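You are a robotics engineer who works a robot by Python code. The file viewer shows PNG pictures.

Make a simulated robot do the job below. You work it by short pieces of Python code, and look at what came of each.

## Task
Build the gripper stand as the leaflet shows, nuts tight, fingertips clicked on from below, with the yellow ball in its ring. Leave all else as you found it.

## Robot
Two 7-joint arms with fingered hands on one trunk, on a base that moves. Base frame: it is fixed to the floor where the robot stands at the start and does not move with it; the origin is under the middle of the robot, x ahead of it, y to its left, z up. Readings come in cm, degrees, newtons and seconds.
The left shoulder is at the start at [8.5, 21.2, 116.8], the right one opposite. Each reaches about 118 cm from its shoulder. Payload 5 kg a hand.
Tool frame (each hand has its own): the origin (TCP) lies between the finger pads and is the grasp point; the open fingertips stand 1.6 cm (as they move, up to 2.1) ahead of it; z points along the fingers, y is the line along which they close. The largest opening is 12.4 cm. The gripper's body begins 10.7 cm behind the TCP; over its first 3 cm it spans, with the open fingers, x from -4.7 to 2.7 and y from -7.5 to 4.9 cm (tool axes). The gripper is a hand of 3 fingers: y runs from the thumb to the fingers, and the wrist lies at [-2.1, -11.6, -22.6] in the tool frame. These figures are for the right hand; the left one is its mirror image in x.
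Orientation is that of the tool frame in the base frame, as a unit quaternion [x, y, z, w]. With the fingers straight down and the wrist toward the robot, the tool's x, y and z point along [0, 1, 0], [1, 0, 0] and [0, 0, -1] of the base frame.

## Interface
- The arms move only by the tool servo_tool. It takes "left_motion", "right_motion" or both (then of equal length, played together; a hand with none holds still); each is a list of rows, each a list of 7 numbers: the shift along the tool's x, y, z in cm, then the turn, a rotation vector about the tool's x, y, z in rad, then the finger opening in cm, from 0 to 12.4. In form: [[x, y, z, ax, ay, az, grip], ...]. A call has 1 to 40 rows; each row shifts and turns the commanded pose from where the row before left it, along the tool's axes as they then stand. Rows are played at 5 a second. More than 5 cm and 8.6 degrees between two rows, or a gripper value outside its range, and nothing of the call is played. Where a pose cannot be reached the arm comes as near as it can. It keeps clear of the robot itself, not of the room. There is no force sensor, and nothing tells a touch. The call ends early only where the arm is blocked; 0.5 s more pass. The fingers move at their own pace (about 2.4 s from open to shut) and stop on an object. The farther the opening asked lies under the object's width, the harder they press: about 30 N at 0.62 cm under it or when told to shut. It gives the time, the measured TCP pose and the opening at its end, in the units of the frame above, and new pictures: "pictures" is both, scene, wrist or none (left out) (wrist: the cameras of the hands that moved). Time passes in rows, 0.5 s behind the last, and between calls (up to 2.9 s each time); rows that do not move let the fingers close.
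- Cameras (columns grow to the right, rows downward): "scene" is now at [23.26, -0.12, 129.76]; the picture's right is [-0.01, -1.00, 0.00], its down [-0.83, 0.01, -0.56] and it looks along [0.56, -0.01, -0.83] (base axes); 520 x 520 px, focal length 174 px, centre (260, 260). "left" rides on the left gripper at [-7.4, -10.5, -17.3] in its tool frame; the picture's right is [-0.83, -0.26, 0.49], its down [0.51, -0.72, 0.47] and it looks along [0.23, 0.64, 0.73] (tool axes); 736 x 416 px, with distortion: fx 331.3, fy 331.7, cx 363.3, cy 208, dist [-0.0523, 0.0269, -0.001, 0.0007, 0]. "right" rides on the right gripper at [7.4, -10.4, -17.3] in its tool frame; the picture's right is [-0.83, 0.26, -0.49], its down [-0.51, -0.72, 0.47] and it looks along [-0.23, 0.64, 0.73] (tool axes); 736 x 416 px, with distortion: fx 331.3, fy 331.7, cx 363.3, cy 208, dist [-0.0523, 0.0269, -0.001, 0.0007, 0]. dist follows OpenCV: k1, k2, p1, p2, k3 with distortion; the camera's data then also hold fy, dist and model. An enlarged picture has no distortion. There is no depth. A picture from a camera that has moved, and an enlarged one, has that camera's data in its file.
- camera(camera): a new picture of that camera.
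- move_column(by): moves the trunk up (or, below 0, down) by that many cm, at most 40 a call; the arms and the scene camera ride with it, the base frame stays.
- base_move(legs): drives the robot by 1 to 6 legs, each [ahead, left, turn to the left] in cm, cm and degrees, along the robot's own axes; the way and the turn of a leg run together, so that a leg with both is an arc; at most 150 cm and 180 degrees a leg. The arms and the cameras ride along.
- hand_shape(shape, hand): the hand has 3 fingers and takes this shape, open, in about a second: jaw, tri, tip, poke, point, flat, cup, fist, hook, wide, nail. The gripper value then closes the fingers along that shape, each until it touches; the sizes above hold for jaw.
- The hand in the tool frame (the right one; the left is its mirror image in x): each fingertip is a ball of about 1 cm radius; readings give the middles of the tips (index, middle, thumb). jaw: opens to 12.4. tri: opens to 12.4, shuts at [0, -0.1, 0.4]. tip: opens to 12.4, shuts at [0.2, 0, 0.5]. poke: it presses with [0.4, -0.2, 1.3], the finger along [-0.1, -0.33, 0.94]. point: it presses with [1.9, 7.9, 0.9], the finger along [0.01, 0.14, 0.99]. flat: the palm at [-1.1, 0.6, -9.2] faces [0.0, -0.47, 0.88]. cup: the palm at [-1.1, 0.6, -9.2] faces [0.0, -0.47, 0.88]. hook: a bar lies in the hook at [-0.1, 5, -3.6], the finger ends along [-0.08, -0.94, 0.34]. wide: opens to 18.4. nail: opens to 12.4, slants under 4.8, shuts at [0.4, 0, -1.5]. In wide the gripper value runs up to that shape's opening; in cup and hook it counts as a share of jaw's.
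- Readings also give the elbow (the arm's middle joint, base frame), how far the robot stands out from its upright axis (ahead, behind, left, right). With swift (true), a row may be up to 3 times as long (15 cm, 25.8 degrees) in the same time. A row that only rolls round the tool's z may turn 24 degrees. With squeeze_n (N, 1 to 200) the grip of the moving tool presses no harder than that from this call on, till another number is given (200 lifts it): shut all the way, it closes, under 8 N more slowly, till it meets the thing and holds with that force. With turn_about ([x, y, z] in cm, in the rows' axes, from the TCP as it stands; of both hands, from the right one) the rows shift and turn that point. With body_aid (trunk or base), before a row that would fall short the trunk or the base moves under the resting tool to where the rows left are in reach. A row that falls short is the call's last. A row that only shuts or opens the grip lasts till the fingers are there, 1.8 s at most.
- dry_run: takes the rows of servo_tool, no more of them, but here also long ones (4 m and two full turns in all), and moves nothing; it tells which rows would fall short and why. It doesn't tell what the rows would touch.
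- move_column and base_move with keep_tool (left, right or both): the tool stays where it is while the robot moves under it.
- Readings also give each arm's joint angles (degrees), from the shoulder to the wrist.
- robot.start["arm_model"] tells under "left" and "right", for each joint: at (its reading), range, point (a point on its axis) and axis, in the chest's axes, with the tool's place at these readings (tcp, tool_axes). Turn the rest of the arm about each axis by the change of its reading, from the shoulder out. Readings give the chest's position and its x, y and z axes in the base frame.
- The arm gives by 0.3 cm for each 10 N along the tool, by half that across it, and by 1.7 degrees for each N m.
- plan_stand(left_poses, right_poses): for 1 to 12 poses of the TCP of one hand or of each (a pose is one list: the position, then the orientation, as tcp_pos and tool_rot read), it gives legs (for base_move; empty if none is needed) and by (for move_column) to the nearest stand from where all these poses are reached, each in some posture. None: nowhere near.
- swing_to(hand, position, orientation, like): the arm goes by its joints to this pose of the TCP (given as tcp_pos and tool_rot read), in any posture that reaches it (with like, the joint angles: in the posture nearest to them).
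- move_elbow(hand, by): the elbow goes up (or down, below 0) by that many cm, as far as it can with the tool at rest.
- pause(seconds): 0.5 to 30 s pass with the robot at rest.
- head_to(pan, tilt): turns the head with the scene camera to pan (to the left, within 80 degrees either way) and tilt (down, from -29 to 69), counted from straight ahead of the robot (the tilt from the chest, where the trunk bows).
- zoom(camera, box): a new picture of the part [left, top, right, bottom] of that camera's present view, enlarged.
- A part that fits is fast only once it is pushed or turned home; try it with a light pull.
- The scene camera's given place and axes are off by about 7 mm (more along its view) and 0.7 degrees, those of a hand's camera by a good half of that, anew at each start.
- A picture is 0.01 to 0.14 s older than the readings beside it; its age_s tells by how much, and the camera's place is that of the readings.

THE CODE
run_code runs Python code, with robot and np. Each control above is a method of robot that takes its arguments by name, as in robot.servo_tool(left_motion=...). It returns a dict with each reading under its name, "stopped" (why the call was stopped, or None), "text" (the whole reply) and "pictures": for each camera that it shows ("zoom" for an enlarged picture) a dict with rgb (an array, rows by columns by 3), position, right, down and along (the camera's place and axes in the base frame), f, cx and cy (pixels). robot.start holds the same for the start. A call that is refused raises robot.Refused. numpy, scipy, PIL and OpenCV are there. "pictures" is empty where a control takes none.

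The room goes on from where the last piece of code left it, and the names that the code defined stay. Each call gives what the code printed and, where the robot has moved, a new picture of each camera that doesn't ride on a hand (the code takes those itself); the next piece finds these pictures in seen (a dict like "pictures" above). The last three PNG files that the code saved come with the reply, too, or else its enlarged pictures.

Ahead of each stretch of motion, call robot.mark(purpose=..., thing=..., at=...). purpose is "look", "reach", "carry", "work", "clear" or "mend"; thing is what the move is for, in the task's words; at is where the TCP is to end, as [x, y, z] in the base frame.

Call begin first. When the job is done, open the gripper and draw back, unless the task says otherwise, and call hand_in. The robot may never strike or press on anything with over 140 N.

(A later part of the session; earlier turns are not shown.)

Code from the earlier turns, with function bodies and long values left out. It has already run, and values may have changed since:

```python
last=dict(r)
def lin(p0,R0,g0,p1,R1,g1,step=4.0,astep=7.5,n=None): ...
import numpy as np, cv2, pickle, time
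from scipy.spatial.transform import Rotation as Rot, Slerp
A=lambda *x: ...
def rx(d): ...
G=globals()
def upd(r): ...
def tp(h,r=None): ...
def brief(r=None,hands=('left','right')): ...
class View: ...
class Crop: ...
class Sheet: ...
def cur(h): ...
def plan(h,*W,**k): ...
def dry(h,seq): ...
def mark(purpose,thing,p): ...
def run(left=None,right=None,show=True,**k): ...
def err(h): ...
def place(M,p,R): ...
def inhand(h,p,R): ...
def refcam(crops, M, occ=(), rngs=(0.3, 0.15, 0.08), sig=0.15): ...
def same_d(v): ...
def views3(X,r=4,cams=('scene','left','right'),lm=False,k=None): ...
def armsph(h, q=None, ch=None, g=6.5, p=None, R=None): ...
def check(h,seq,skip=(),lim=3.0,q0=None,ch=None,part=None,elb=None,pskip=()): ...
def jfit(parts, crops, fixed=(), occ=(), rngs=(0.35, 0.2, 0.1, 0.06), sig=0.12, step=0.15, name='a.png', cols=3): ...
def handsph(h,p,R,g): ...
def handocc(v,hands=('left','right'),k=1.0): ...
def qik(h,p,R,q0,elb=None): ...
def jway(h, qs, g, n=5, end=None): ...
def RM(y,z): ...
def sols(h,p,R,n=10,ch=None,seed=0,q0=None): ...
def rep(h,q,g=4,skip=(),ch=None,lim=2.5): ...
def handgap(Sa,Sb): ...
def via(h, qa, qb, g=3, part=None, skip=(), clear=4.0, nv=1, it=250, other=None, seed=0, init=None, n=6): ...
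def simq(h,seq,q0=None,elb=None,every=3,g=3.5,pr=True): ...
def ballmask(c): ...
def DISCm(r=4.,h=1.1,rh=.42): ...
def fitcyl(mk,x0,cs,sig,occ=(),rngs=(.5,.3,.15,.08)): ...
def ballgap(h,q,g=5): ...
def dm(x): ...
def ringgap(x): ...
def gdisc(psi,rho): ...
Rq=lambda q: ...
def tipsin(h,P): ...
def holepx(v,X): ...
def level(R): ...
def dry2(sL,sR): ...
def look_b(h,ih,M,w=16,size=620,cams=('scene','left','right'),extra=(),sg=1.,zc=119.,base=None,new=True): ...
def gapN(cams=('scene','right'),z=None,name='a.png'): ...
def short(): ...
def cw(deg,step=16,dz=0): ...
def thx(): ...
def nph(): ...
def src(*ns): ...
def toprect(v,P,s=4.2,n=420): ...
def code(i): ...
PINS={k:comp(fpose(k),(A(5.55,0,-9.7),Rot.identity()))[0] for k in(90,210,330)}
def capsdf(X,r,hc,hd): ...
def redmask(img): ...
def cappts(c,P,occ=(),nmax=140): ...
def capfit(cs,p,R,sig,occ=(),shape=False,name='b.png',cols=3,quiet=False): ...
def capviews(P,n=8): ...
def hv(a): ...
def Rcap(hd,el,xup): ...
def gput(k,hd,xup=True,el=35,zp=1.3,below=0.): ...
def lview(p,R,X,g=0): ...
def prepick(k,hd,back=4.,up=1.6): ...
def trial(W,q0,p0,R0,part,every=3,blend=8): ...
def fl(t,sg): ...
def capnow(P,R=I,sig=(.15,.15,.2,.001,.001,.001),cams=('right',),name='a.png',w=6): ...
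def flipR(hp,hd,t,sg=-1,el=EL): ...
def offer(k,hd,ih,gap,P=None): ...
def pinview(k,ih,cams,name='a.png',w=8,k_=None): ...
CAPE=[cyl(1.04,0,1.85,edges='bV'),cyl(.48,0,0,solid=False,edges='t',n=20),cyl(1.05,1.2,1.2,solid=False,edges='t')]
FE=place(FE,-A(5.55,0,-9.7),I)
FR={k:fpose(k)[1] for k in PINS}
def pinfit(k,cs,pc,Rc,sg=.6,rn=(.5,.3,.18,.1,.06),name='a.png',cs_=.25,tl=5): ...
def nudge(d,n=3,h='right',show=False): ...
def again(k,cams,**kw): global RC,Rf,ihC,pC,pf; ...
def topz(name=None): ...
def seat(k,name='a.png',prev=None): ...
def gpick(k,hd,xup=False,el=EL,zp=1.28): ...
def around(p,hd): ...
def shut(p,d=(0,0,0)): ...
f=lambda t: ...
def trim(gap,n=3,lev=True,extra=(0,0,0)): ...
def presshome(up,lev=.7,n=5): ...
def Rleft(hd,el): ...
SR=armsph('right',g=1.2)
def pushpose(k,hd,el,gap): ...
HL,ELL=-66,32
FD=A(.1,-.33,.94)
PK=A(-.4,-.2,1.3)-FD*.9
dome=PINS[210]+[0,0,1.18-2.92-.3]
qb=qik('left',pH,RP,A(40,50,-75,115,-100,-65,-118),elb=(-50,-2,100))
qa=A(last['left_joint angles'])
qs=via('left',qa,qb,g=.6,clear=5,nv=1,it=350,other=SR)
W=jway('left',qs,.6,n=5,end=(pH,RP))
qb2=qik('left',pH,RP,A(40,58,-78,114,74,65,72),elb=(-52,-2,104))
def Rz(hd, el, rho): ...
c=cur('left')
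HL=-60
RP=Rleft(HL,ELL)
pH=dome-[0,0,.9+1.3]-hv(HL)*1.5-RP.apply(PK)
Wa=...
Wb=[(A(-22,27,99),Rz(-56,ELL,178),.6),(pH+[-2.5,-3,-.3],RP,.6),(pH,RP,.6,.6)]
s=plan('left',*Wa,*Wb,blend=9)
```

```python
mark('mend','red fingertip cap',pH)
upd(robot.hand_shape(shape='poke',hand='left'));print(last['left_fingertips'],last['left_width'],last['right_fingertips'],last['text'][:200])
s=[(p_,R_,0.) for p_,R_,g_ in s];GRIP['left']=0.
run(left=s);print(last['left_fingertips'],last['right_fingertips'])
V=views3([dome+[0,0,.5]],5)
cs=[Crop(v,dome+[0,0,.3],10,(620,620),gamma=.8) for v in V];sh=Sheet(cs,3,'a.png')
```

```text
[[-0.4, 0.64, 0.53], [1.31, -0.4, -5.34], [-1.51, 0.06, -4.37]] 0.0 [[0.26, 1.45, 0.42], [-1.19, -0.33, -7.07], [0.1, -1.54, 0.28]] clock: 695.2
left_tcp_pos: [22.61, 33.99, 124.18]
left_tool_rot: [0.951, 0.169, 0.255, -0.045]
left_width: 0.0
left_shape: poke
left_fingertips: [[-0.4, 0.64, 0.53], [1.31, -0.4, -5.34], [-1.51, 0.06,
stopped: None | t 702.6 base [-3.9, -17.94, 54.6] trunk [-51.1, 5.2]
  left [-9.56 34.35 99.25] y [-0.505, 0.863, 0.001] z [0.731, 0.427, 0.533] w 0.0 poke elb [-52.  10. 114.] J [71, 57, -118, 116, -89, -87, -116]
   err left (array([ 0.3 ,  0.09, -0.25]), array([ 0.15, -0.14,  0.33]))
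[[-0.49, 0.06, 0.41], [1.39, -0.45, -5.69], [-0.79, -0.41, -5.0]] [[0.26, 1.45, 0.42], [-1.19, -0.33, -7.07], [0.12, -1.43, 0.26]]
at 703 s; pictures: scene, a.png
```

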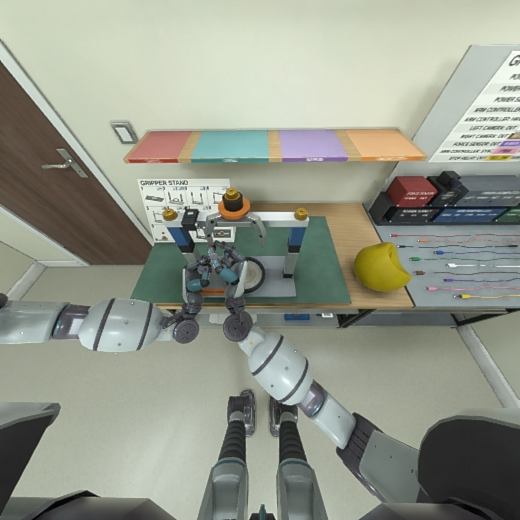

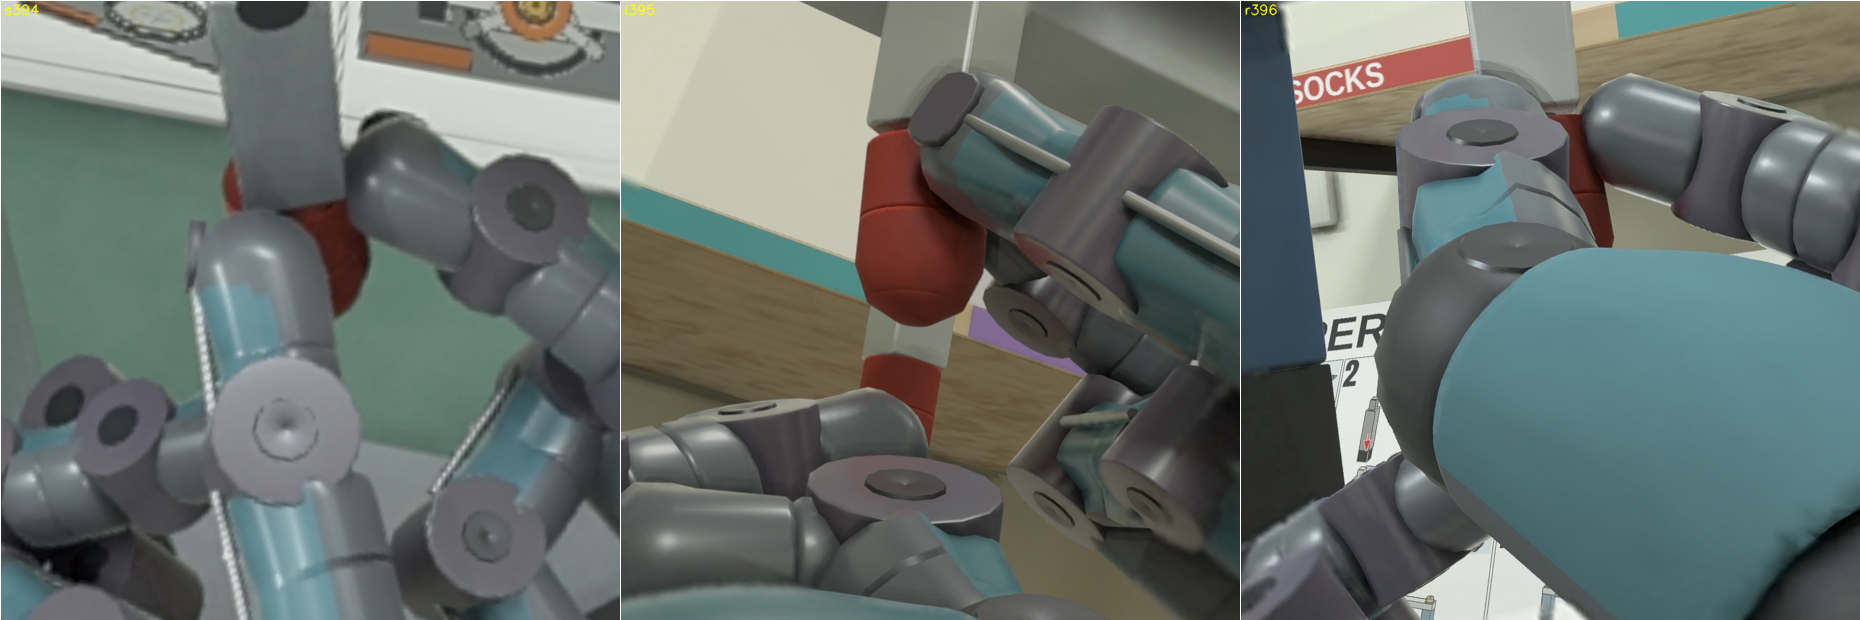

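```python
V=views3([PINS[210]+[0,0,.2]],2.8,k=6)
cs=[Crop(v,PINS[210]+[0,0,.4],6.5,(640,640),gamma=.8) for v in V];Sheet(cs,3,'b.png')
cs=[Crop(v,PINS[210]+[0,0,.4],8,(640,640),gamma=.8) for v in V]
occ=handocc(V[0],('right',),1.0)
refcam(cs[1:],place(FE,PINS[210]+[0,.2,.1],FR[210]),occ+place(CAPE[:1],PINS[210]+[0,.2,1.2],rx(180)),rngs=(.5,.3,.15,.08),sig=.6)
(pf,Rf),(pC,RC)=jfit([(FE,PINS[210]+[0,.2,.1],FR[210],(.25,.25,.15,.8,.8,1.)),(CAPE,PINS[210]+[0,.2,1.15],rx(180),(.2,.2,.3,4,4,.001))],cs,occ=occ,sig=.25,rngs=(.4,.25,.15,.08),step=.06)
print('gap',1.18-(pC-pf)[2],pC-pf)
tl=tp('left')[0]+tp('left')[1].apply(last['left_fingertips'][0]);print('left tip',tl,'dome centre',pC+RC.apply([0,0,1.88]))
```

```text
cam l398 [-0.69  0.28  0.  ]
  cam r399 [-0.02  0.03 -0.  ]
  part 0 [ -8.53  35.41 104.59] tilt/turn [ 0.06 -0.08 -0.95] moved [-0.03  0.05  0.09] axis [-0.001, -0.001, 1.0]
  part 1 [ -8.6   35.4  105.43] tilt/turn [-1.75 -4.39  0.  ] moved [-0.09  0.04 -0.12] axis [0.076, -0.031, -0.997]
  cams [-0.04  0.1   0.17  0.17 -0.09  0.16]
gap 0.3415518446590442 [-0.06 -0.01  0.84]
left tip [-9.51 34.45 99.88] dome centre [ -8.45  35.34 103.56]
at 703 s; pictures: b.png, a.png
```

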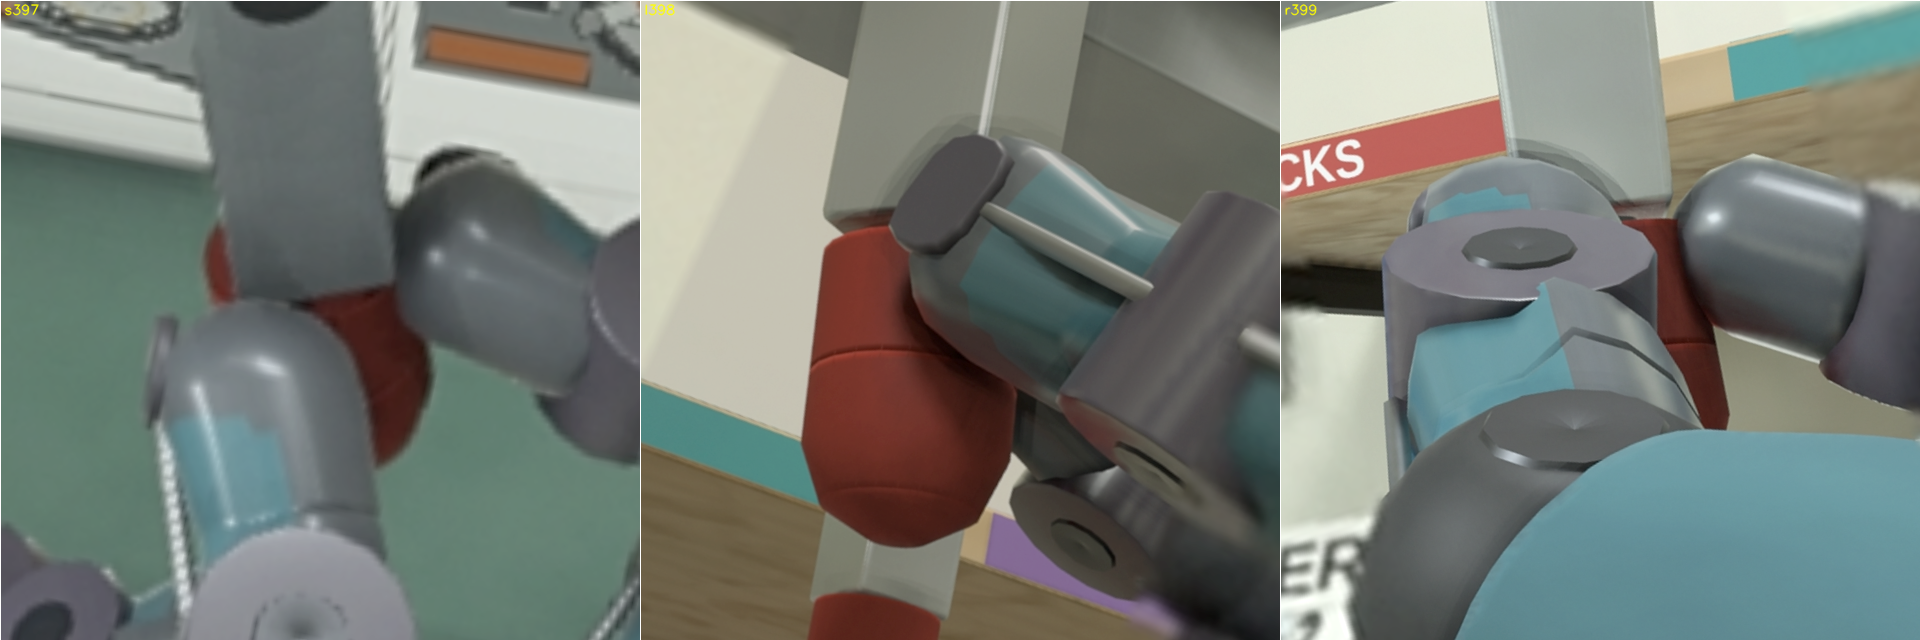

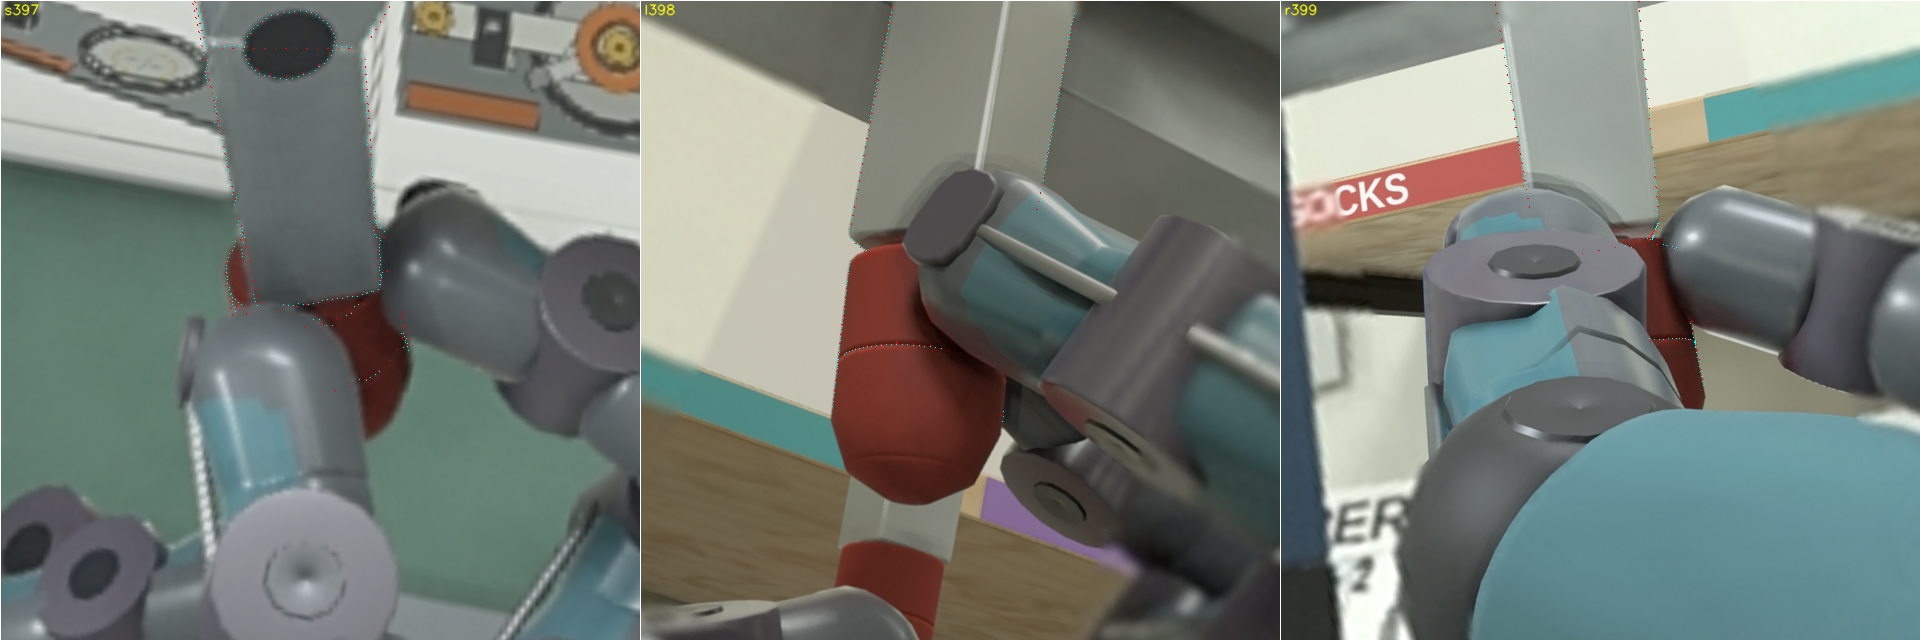

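```python
def tipview(h,i,cams,r=.88,name='a.png',extra=()):
    t=tp(h)[0]+tp(h)[1].apply(last[h+'_fingertips'][i]);cs=[]
    for cam in cams:
        v=View(cam);same_d(v);v.look([t+[0,0,1]],3.5);c_=Crop(v,t+[0,0,1],8,(620,620),gamma=.8);o=v.pose()[0]
        for X,rr in [(t,r)]+list(extra):
            q=c_.px(X)[0];cv2.circle(c_.show,(int(q[0]),int(q[1])),int(rr*c_.f/np.linalg.norm(X-o)),(255,255,0),1,cv2.LINE_AA);c_.dots([X])
        cs.append(c_)
    G['sh']=Sheet(cs,3,name);print('tip',t);return t
t=tipview('left',0,('scene','left','right'),extra=[(pC+RC.apply([0,0,1.88]),1.04)])
```

```text
tip [-9.51 34.45 99.88]
at 703 s; pictures: a.png
```

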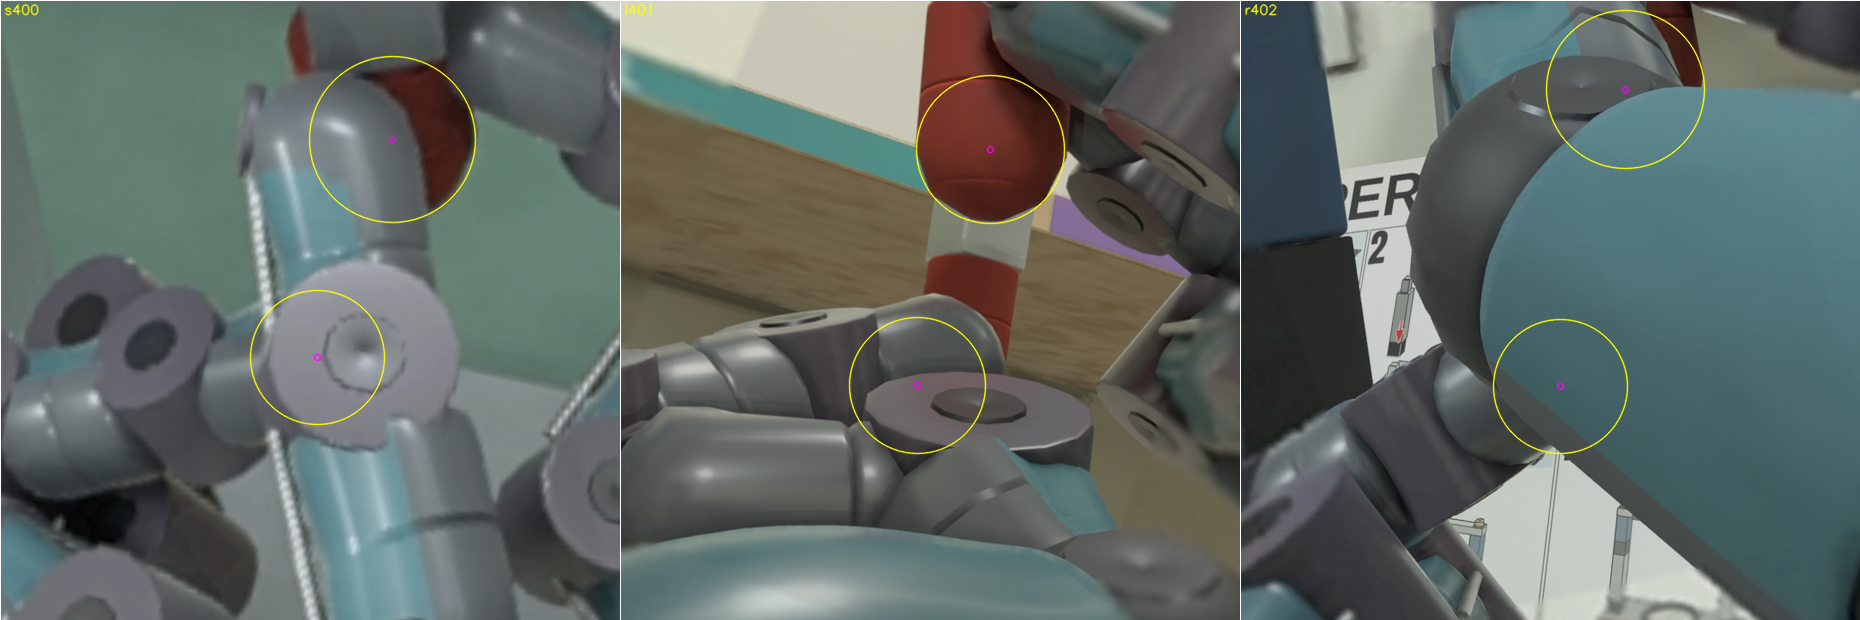

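```python
c=cur('left');d=A(-8.62,35.24,101.35)-t
mark('mend','red fingertip cap',c[0]+d)
s=[(c[0]+d*[.5,.5,.2],c[1],0),(c[0]+d*[.9,.9,.5],c[1],0),(c[0]+d*[1,1,.8],c[1],0),(c[0]+d,c[1],0)]
run(left=s);print(last['left_fingertips'],last['right_fingertips'])
t=tipview('left',0,('scene','left','right'),extra=[(pC+RC.apply([0,0,1.88]),1.04)])
```

```text
stopped: None | t 703.8 base [-3.9, -17.94, 54.6] trunk [-51.1, 5.2]
  left [ -8.75  35.03 100.77] y [-0.503, 0.864, -0.0] z [0.732, 0.427, 0.531] w 0.0 poke elb [-52.  10. 115.] J [72, 58, -117, 117, -88, -86, -117]
   err left (array([ 0.21, -0.03, -0.2 ]), array([ 0.02, -0.04,  0.22]))
[[-0.49, 0.06, 0.41], [1.39, -0.45, -5.69], [-0.79, -0.41, -5.0]] [[0.26, 1.45, 0.42], [-1.19, -0.33, -7.07], [0.12, -1.43, 0.26]]
tip [ -8.71  35.13 101.4 ]
at 704 s; pictures: scene, a.png
```

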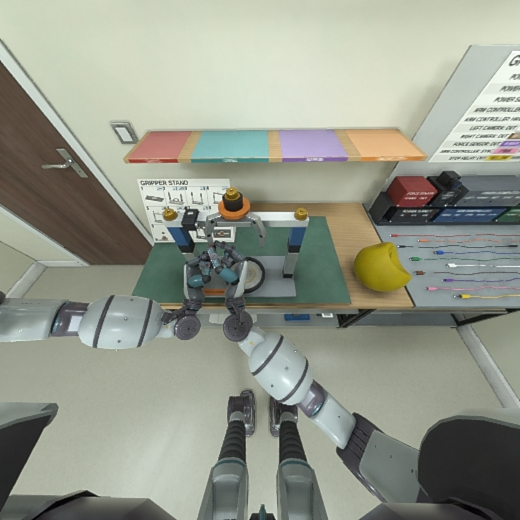

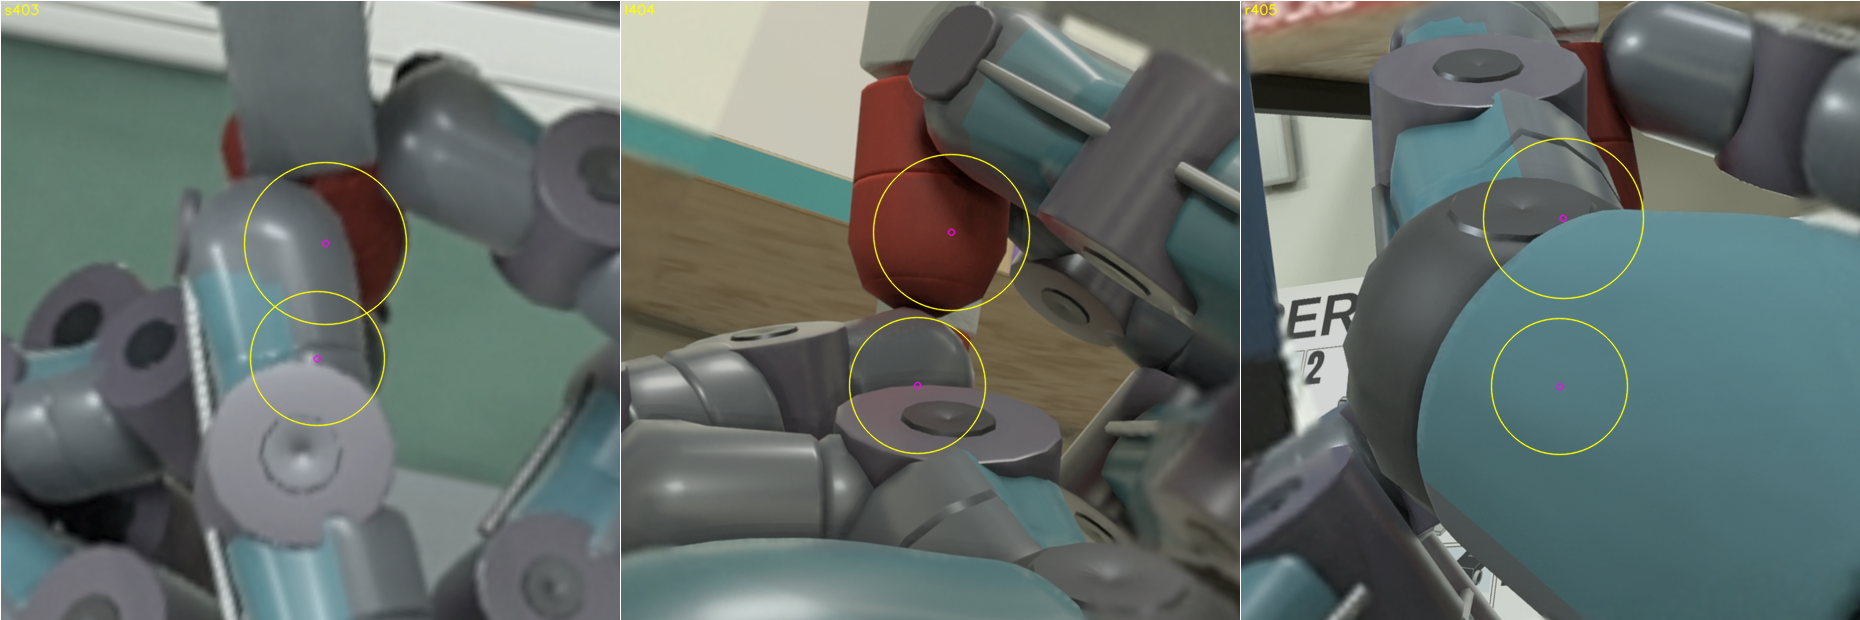

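```python
c=cur('right');run(right=[(c[0],c[1],2.4),(c[0]+[0,0,-.3],c[1],3.4),(c[0]+[0,0,-.6],c[1],3.4)],show=False);print(last['right_fingertips'],last['left_fingertips'])
def seat3(k,cams=('scene','left','right'),name='a.png'):
    G['V']=views3([PINS[k]+[0,0,-.3]],3.2,cams=cams,k=6);cs=[Crop(v,PINS[k]+[0,0,-.3],7,(620,620),gamma=.8) for v in V];G['sh']=Sheet(cs,3,name);return cs
cs=seat3(210)
```

```text
[[0.23, 2.68, 0.59], [-1.22, -0.37, -5.98], [0.0, -2.84, 0.2]] [[-0.49, 0.06, 0.41], [1.39, -0.45, -5.69], [-0.79, -0.41, -5.0]]
at 706 s; pictures: scene, a.png
```

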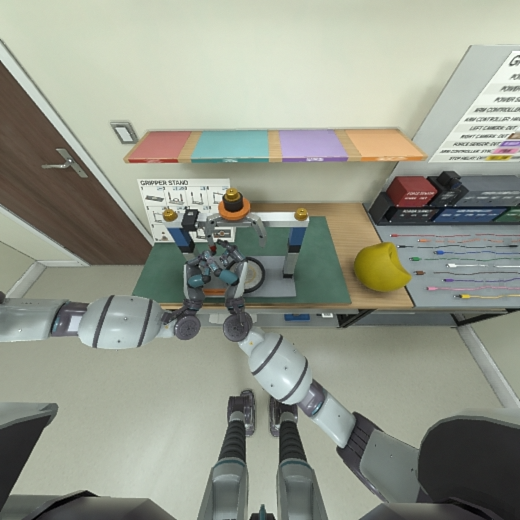

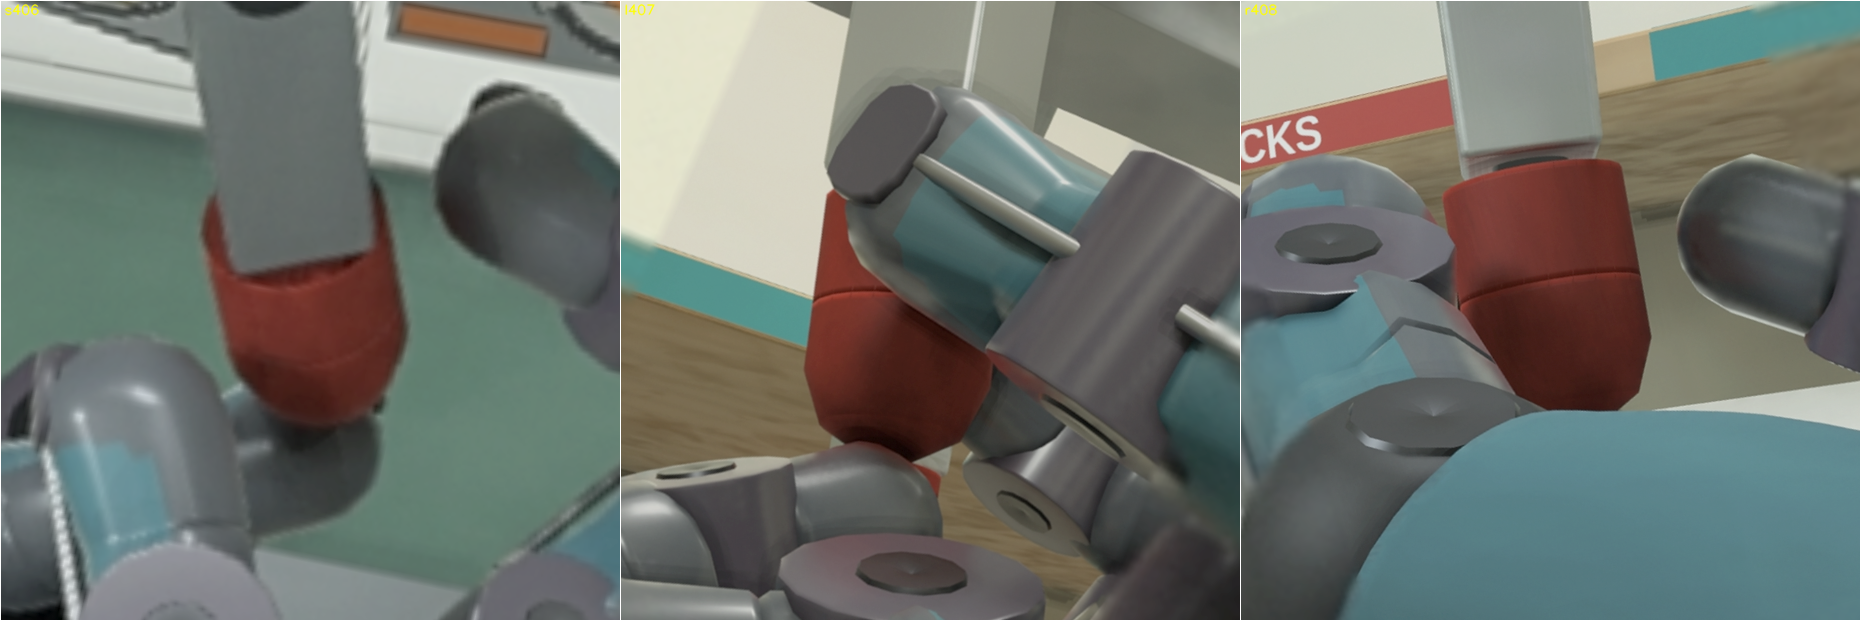

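```python
mark('work','red fingertip cap',cur('left')[0]+[0,0,.75])
nudge((.12,.12,.75),3,h='left');cs=seat3(210);vs2=topz()
```

```text
err [-0.06 -0.07 -0.33] [-0.2  -0.18  0.23] w 0.0 [[-0.34, 0.13, 0.36], [-0.79, -0.41, -5.0]] 
  part 0 [ -0.5   40.13 113.01] tilt/turn [-0.64 -0.26  0.  ] moved [-0.    0.33  0.11] axis [-0.005, 0.011, 1.0]
  cams [0. 0.]
at 707 s; pictures: scene, a.png, b.png
```

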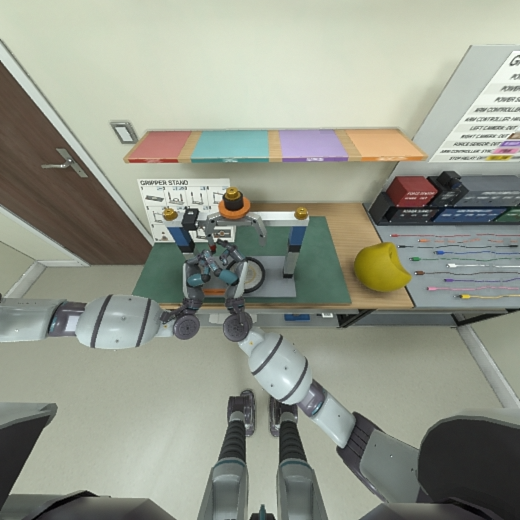

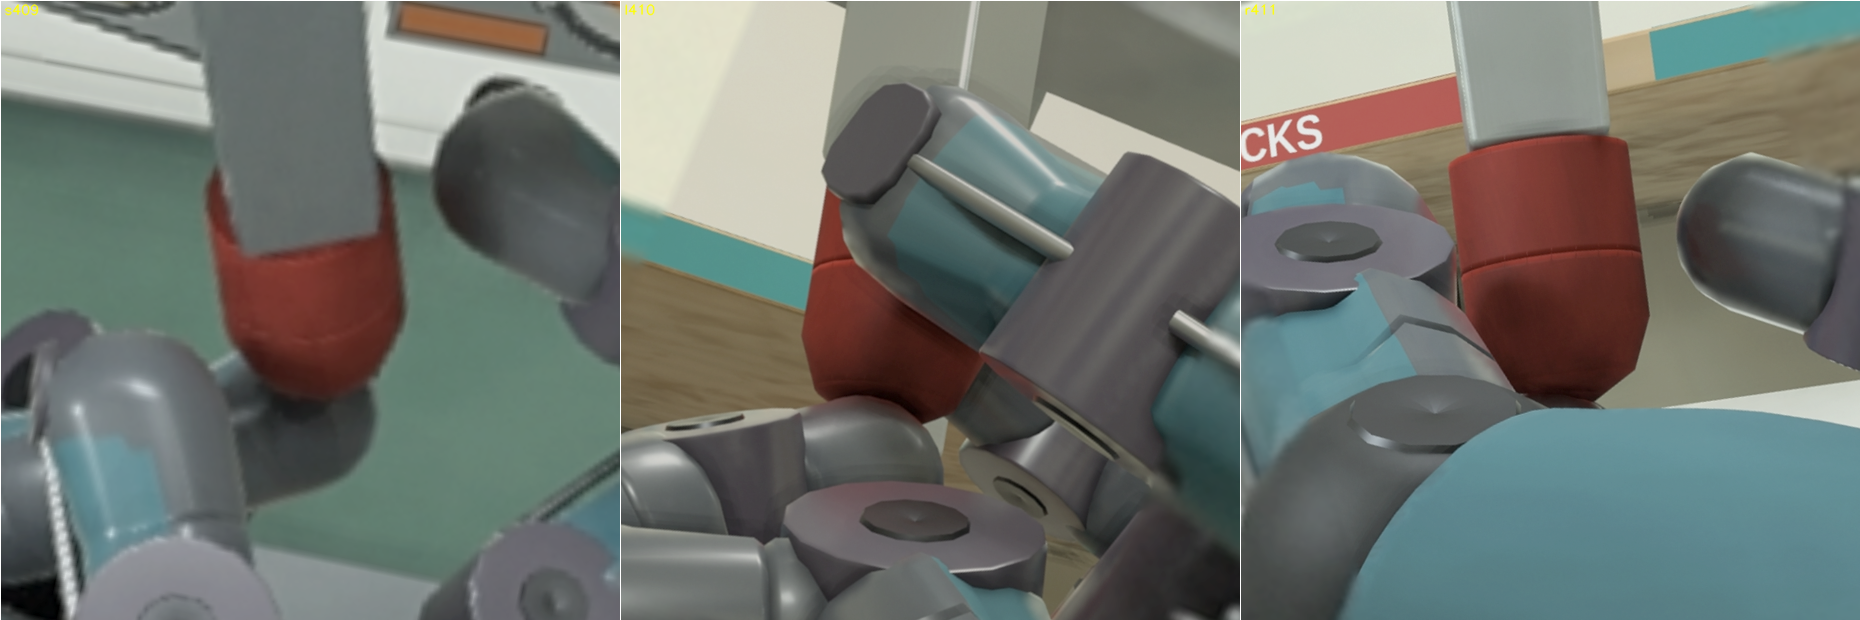

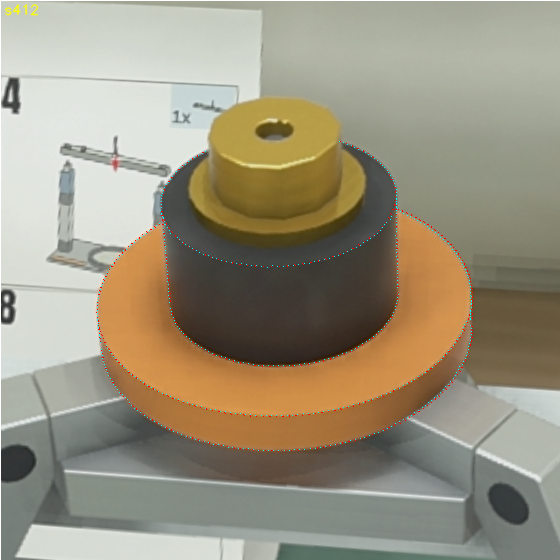

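```python
cprev=Crop(V[2],PINS[210]+[0,0,1.1],5,(700,700),gamma=.8)
nudge((.04,.05,.32),2,h='left');cprev=seat(210,prev=cprev);vs2=topz()
```

```text
err [-0.1   0.11 -0.52] [-0.2  -0.18  0.23] w 0.0 [[-0.32, 0.14, 0.38], [-0.79, -0.41, -5.0]] 
  part 0 [ -0.5   40.37 113.02] tilt/turn [-0.85 -0.16  0.  ] moved [-0.    0.57  0.12] axis [-0.003, 0.015, 1.0]
  cams [0. 0.]
at 707 s; pictures: scene, a.png, b.png
```

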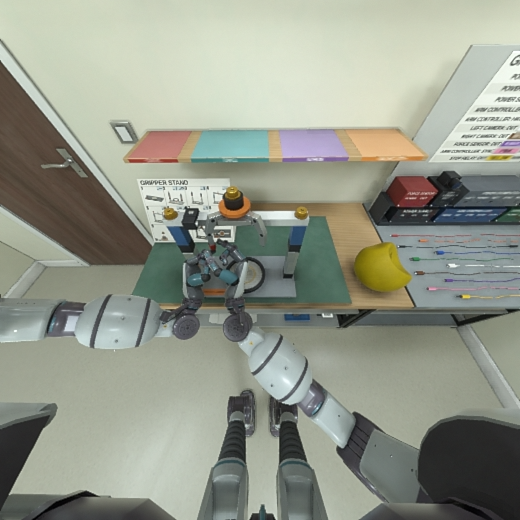

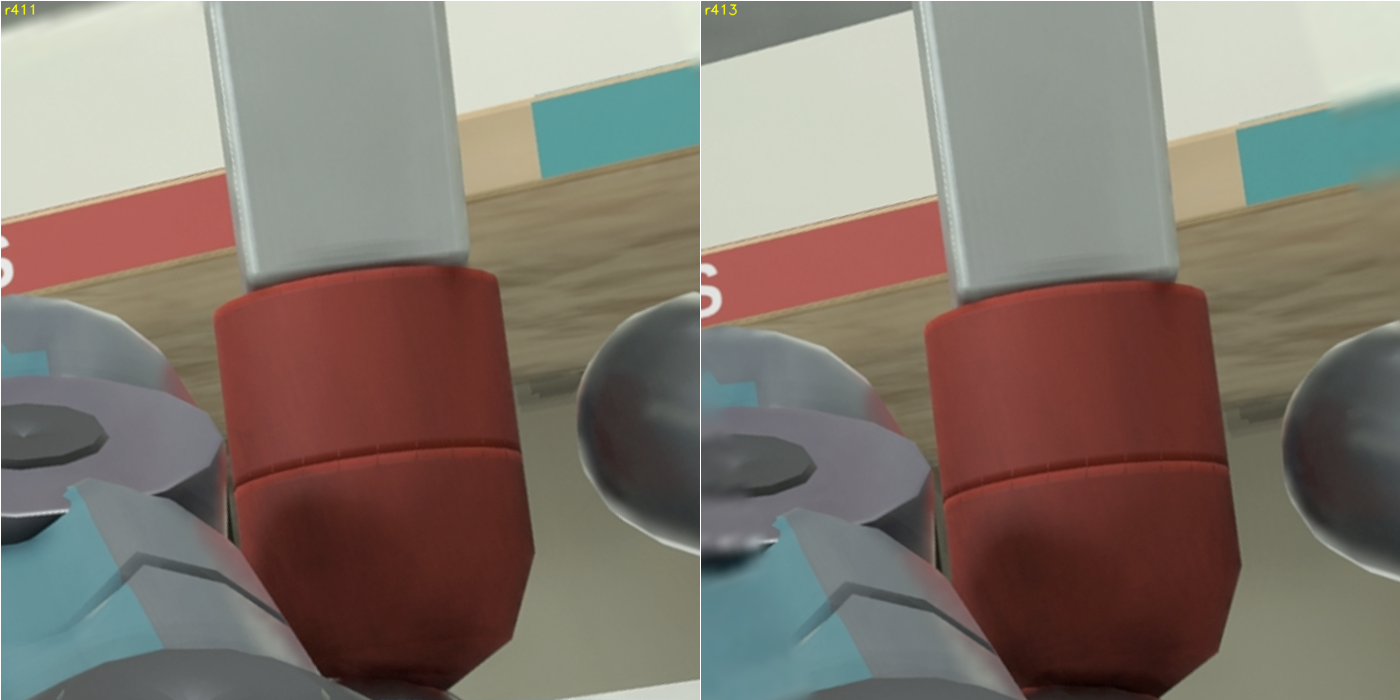

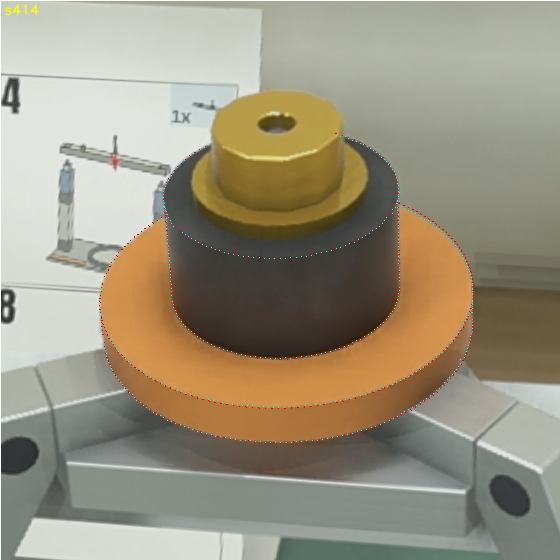

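```python
brief()
mark('work','red fingertip cap',cur('left')[0]+[0,0,-1.3])
nudge((-.1,-.15,-1.35),3,h='left')
def seatfit(k,cams,name='a.png',P0=None):
    global pf,Rf,pC,RC
    P0=PINS[k] if P0 is None else P0
    G['V']=views3([P0+[0,0,.2]],3.6,cams=cams,k=6);cs=[Crop(v,P0+[0,0,.4],8,(620,620),gamma=.8) for v in V]
    occ=handocc(V[0],k=1.0)
    refcam([c_ for c_ in cs if c_.v.cam!='scene'],place(FE,P0,FR[k]),occ+place(CAPE[:1],P0+[0,0,1.15],rx(180)),rngs=(.5,.3,.15,.08),sig=.6)
    (pf,Rf),(pC,RC)=jfit([(FE,P0,FR[k],(.2,.2,.1,.8,.8,1.)),(CAPE,P0+[0,0,1.12],rx(180),(.15,.15,.2,2,2,.001))],cs,occ=occ,sig=.2,rngs=(.3,.18,.1,.06),step=.06,name=name)
    print('gap %.2f'%(1.18-(pC-pf)[2]),(pC-pf).round(2),'right tips in cap',[(tp('right')[0]+tp('right')[1].apply(t_)-pC).round(2) for t_ in last['right_fingertips'][::2]])
seatfit(210,('scene','left','right'));vs2=topz()
```

```text
stopped: None | t 707.3 base [-3.9, -17.94, 54.6] trunk [-51.1, 5.2]
  left [ -8.91  35.34 101.52] y [-0.504, 0.864, -0.005] z [0.731, 0.429, 0.531] w 0.0 poke elb [-53.   9. 115.] J [72, 58, -116, 119, -87, -85, -118]
  right [ -7.91  35.02 104.08] y [0.574, 0.818, -0.042] z [-0.678, 0.504, 0.536] w 3.36 tip elb [ 33. -14.  85.] J [14, 9, -49, 112, -111, -37, -146]
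  err [ 0.2   0.08 -0.05] [ 0.02 -0.23  0.28] w 0.0 [[-0.51, 0.05, 0.43], [-0.74, -0.54, -5.02]] 
  cam l416 [-0.69  0.36  0.  ]
  cam r417 [-0.16  0.29 -0.  ]
  part 0 [ -8.5   35.21 104.46] tilt/turn [ 0.23 -0.24 -0.35] moved [-0.    0.05  0.06] axis [-0.004, -0.004, 1.0]
  part 1 [ -8.53  35.19 105.55] tilt/turn [ 0.56  0.55 -0.  ] moved [-0.03  0.02  0.03] axis [-0.01, 0.01, -1.0]
  cams [-0.05  0.01  0.03 -0.14  0.03 -0.07]
gap 0.09 [-0.03 -0.02  1.09] right tips in cap [array([ 1.89,  2.01, -1.14]), array([-1.12, -2.63, -1.31])]
  part 0 [ -0.5   39.73 112.9 ] tilt/turn [-0.08 -0.05  0.  ] moved [-0.   -0.07  0.  ] axis [-0.001, 0.001, 1.0]
  cams [0. 0.]
at 709 s; pictures: scene, a.png, b.png
```

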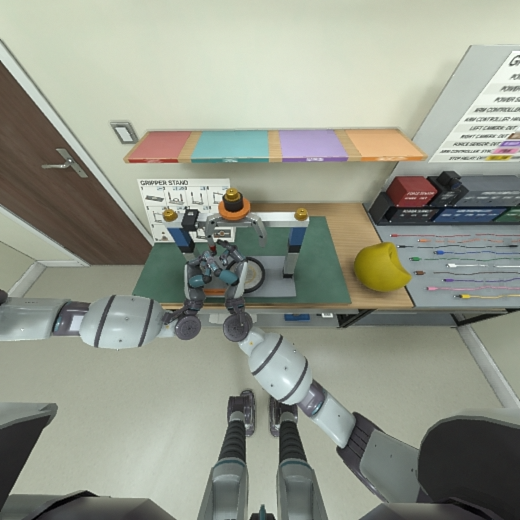

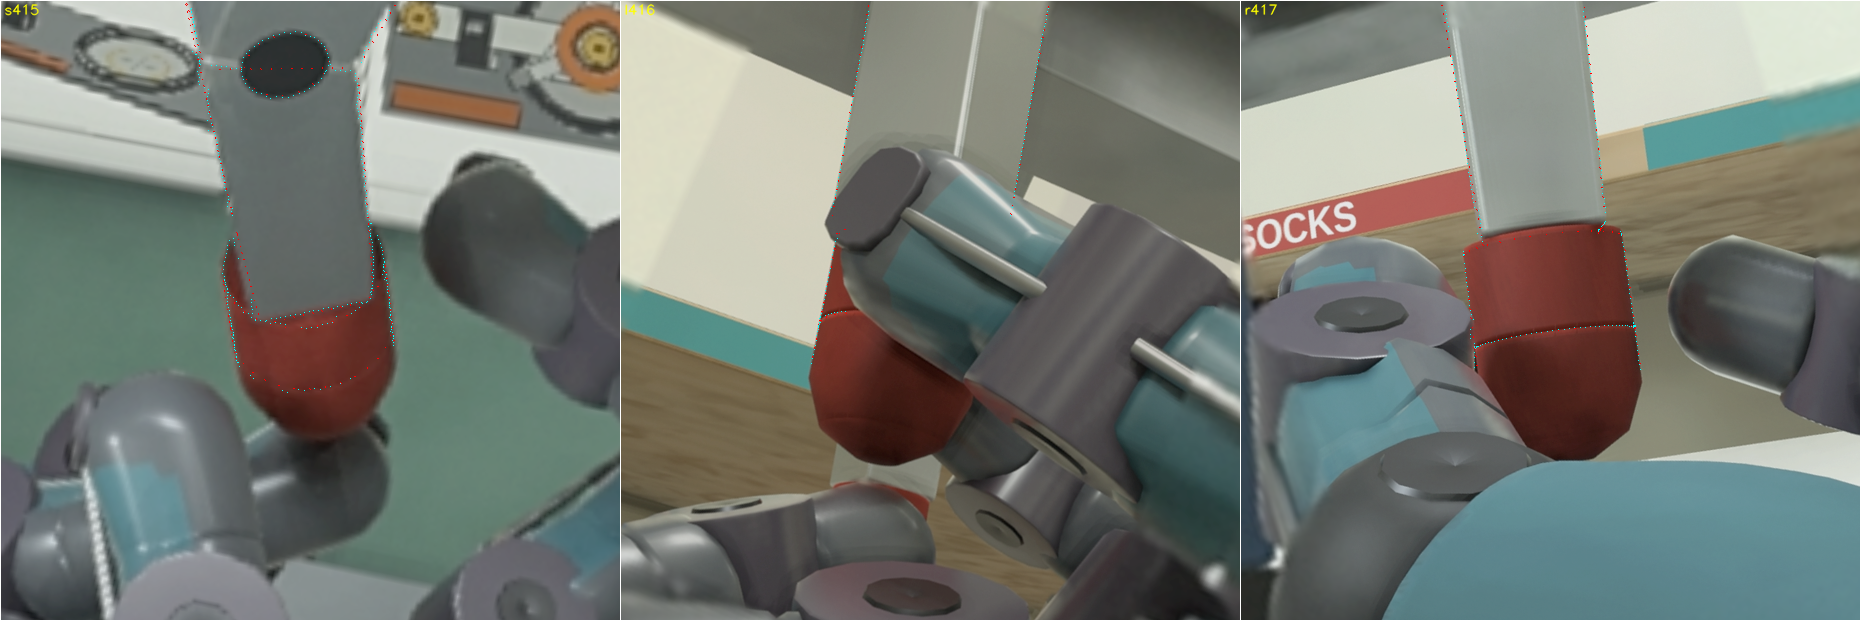

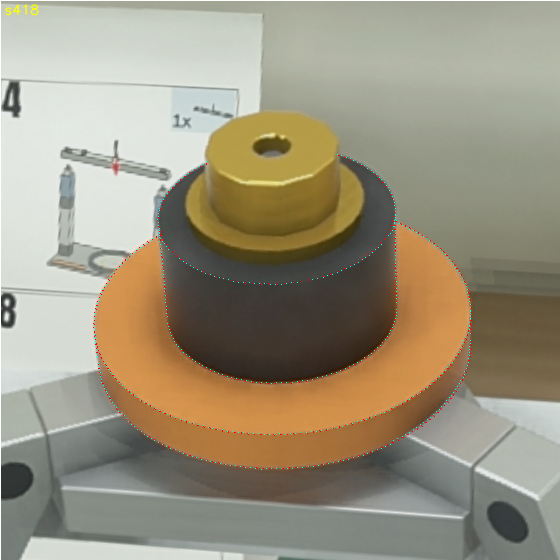

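```python
c=cur('right');tg=c[0]+[-.42,.33,0]
mark('work','red fingertip cap',tg+[0,0,-.5])
run(right=[(c[0]+[-.25,.2,0],c[1],3.4),(tg,c[1],2.6),(tg,c[1],0),(tg,c[1],0)],squeeze_n=15,show=False);print(err('right'),last['right_fingertips'])
cprev=seat(210)
nudge((0,0,-.55),2);cprev=seat(210,prev=cprev)
```

```text
(array([ 0.1 ,  0.03, -0.5 ]), array([ 0.36, -0.38, -0.21])) [[0.22, 1.87, 0.49], [-1.29, -0.37, -5.82], [-0.02, -1.89, 0.32]]
  err [-0.    0.01 -0.24] [ 0.57 -0.44 -0.39] w 2.07 [[0.2, 1.82, 0.41], [0.11, -1.79, 0.34]]
at 711 s; pictures: scene, a.png
```

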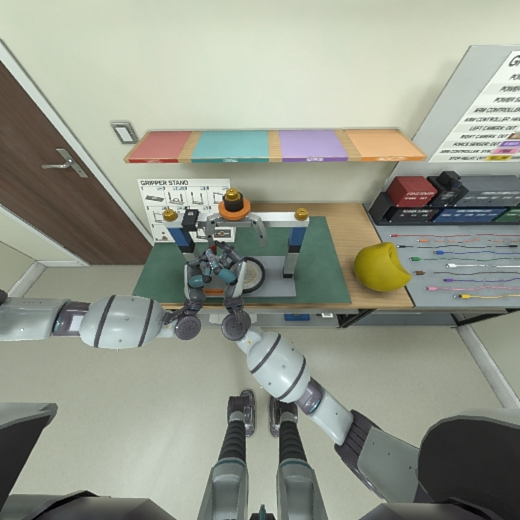

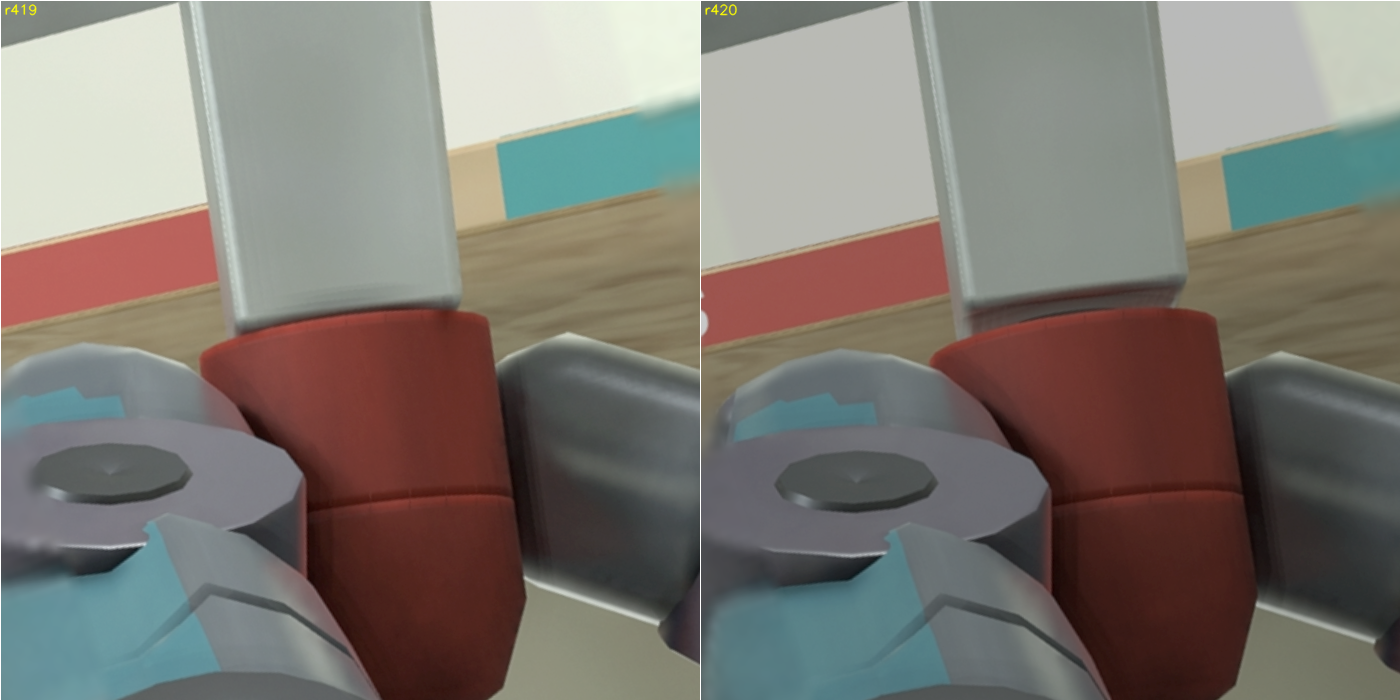

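```python
cR=cur('right');cL=cur('left')
mark('mend','red fingertip cap',cR[0]+[0,0,-1.25])
run(left=lin(*cL,cL[0]+[0,0,-1.45],cL[1],0,n=4),right=lin(*cR,cR[0]+[0,0,-1.25],cR[1],0,n=4),show=False);print(err('right'),last['right_fingertips'],err('left'))
ihC=inhand('right',PINS[210]+[0,0,-.25],Rot.from_rotvec(hv(35.5)*np.pi))
cs,pc,Rc=pinview(210,ihC,('scene','left','right'));pf,Rf,pC,RC=pinfit(210,cs,pc,Rc,sg=.3,tl=3);ihC=inhand('right',pC,RC)
```

```text
(array([ 0.07,  0.12, -0.52]), array([ 0.36, -0.48, -0.18])) [[0.2, 1.82, 0.41], [-1.27, -0.42, -7.08], [-0.02, -1.74, 0.27]] (array([0.29, 0.06, 0.13]), array([-0.06, -0.1 ,  0.28]))
  cam s421 [-0.12  0.02  0.  ]
  cam l422 [-0.49  0.49 -0.  ]
  cam r423 [-0.38  0.11 -0.01]
  part 0 [ -8.51  35.16 104.42] tilt/turn [-0.06  0.16 -0.08] moved [-0.01  0.    0.02] axis [0.003, 0.001, 1.0]
  part 1 [ -8.4   35.3  103.79] tilt/turn [0.3 0.7 0. ] moved [ 0.03 -0.06  0.01] axis [0.004, -0.011, -1.0]
  cams [ 0.01 -0.01  0.01 -0.05  0.   -0.04]
PIN-RIM [-0.11 -0.14  0.63] cap axis [-0.004, 0.011, 1.0] tilt 0.6 finger axis [0.003, 0.001, 1.0] tips [array([-1.97, -0.31,  1.14]), array([1.46, 0.68, 1.28])]
at 713 s; pictures: scene, a.png
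```

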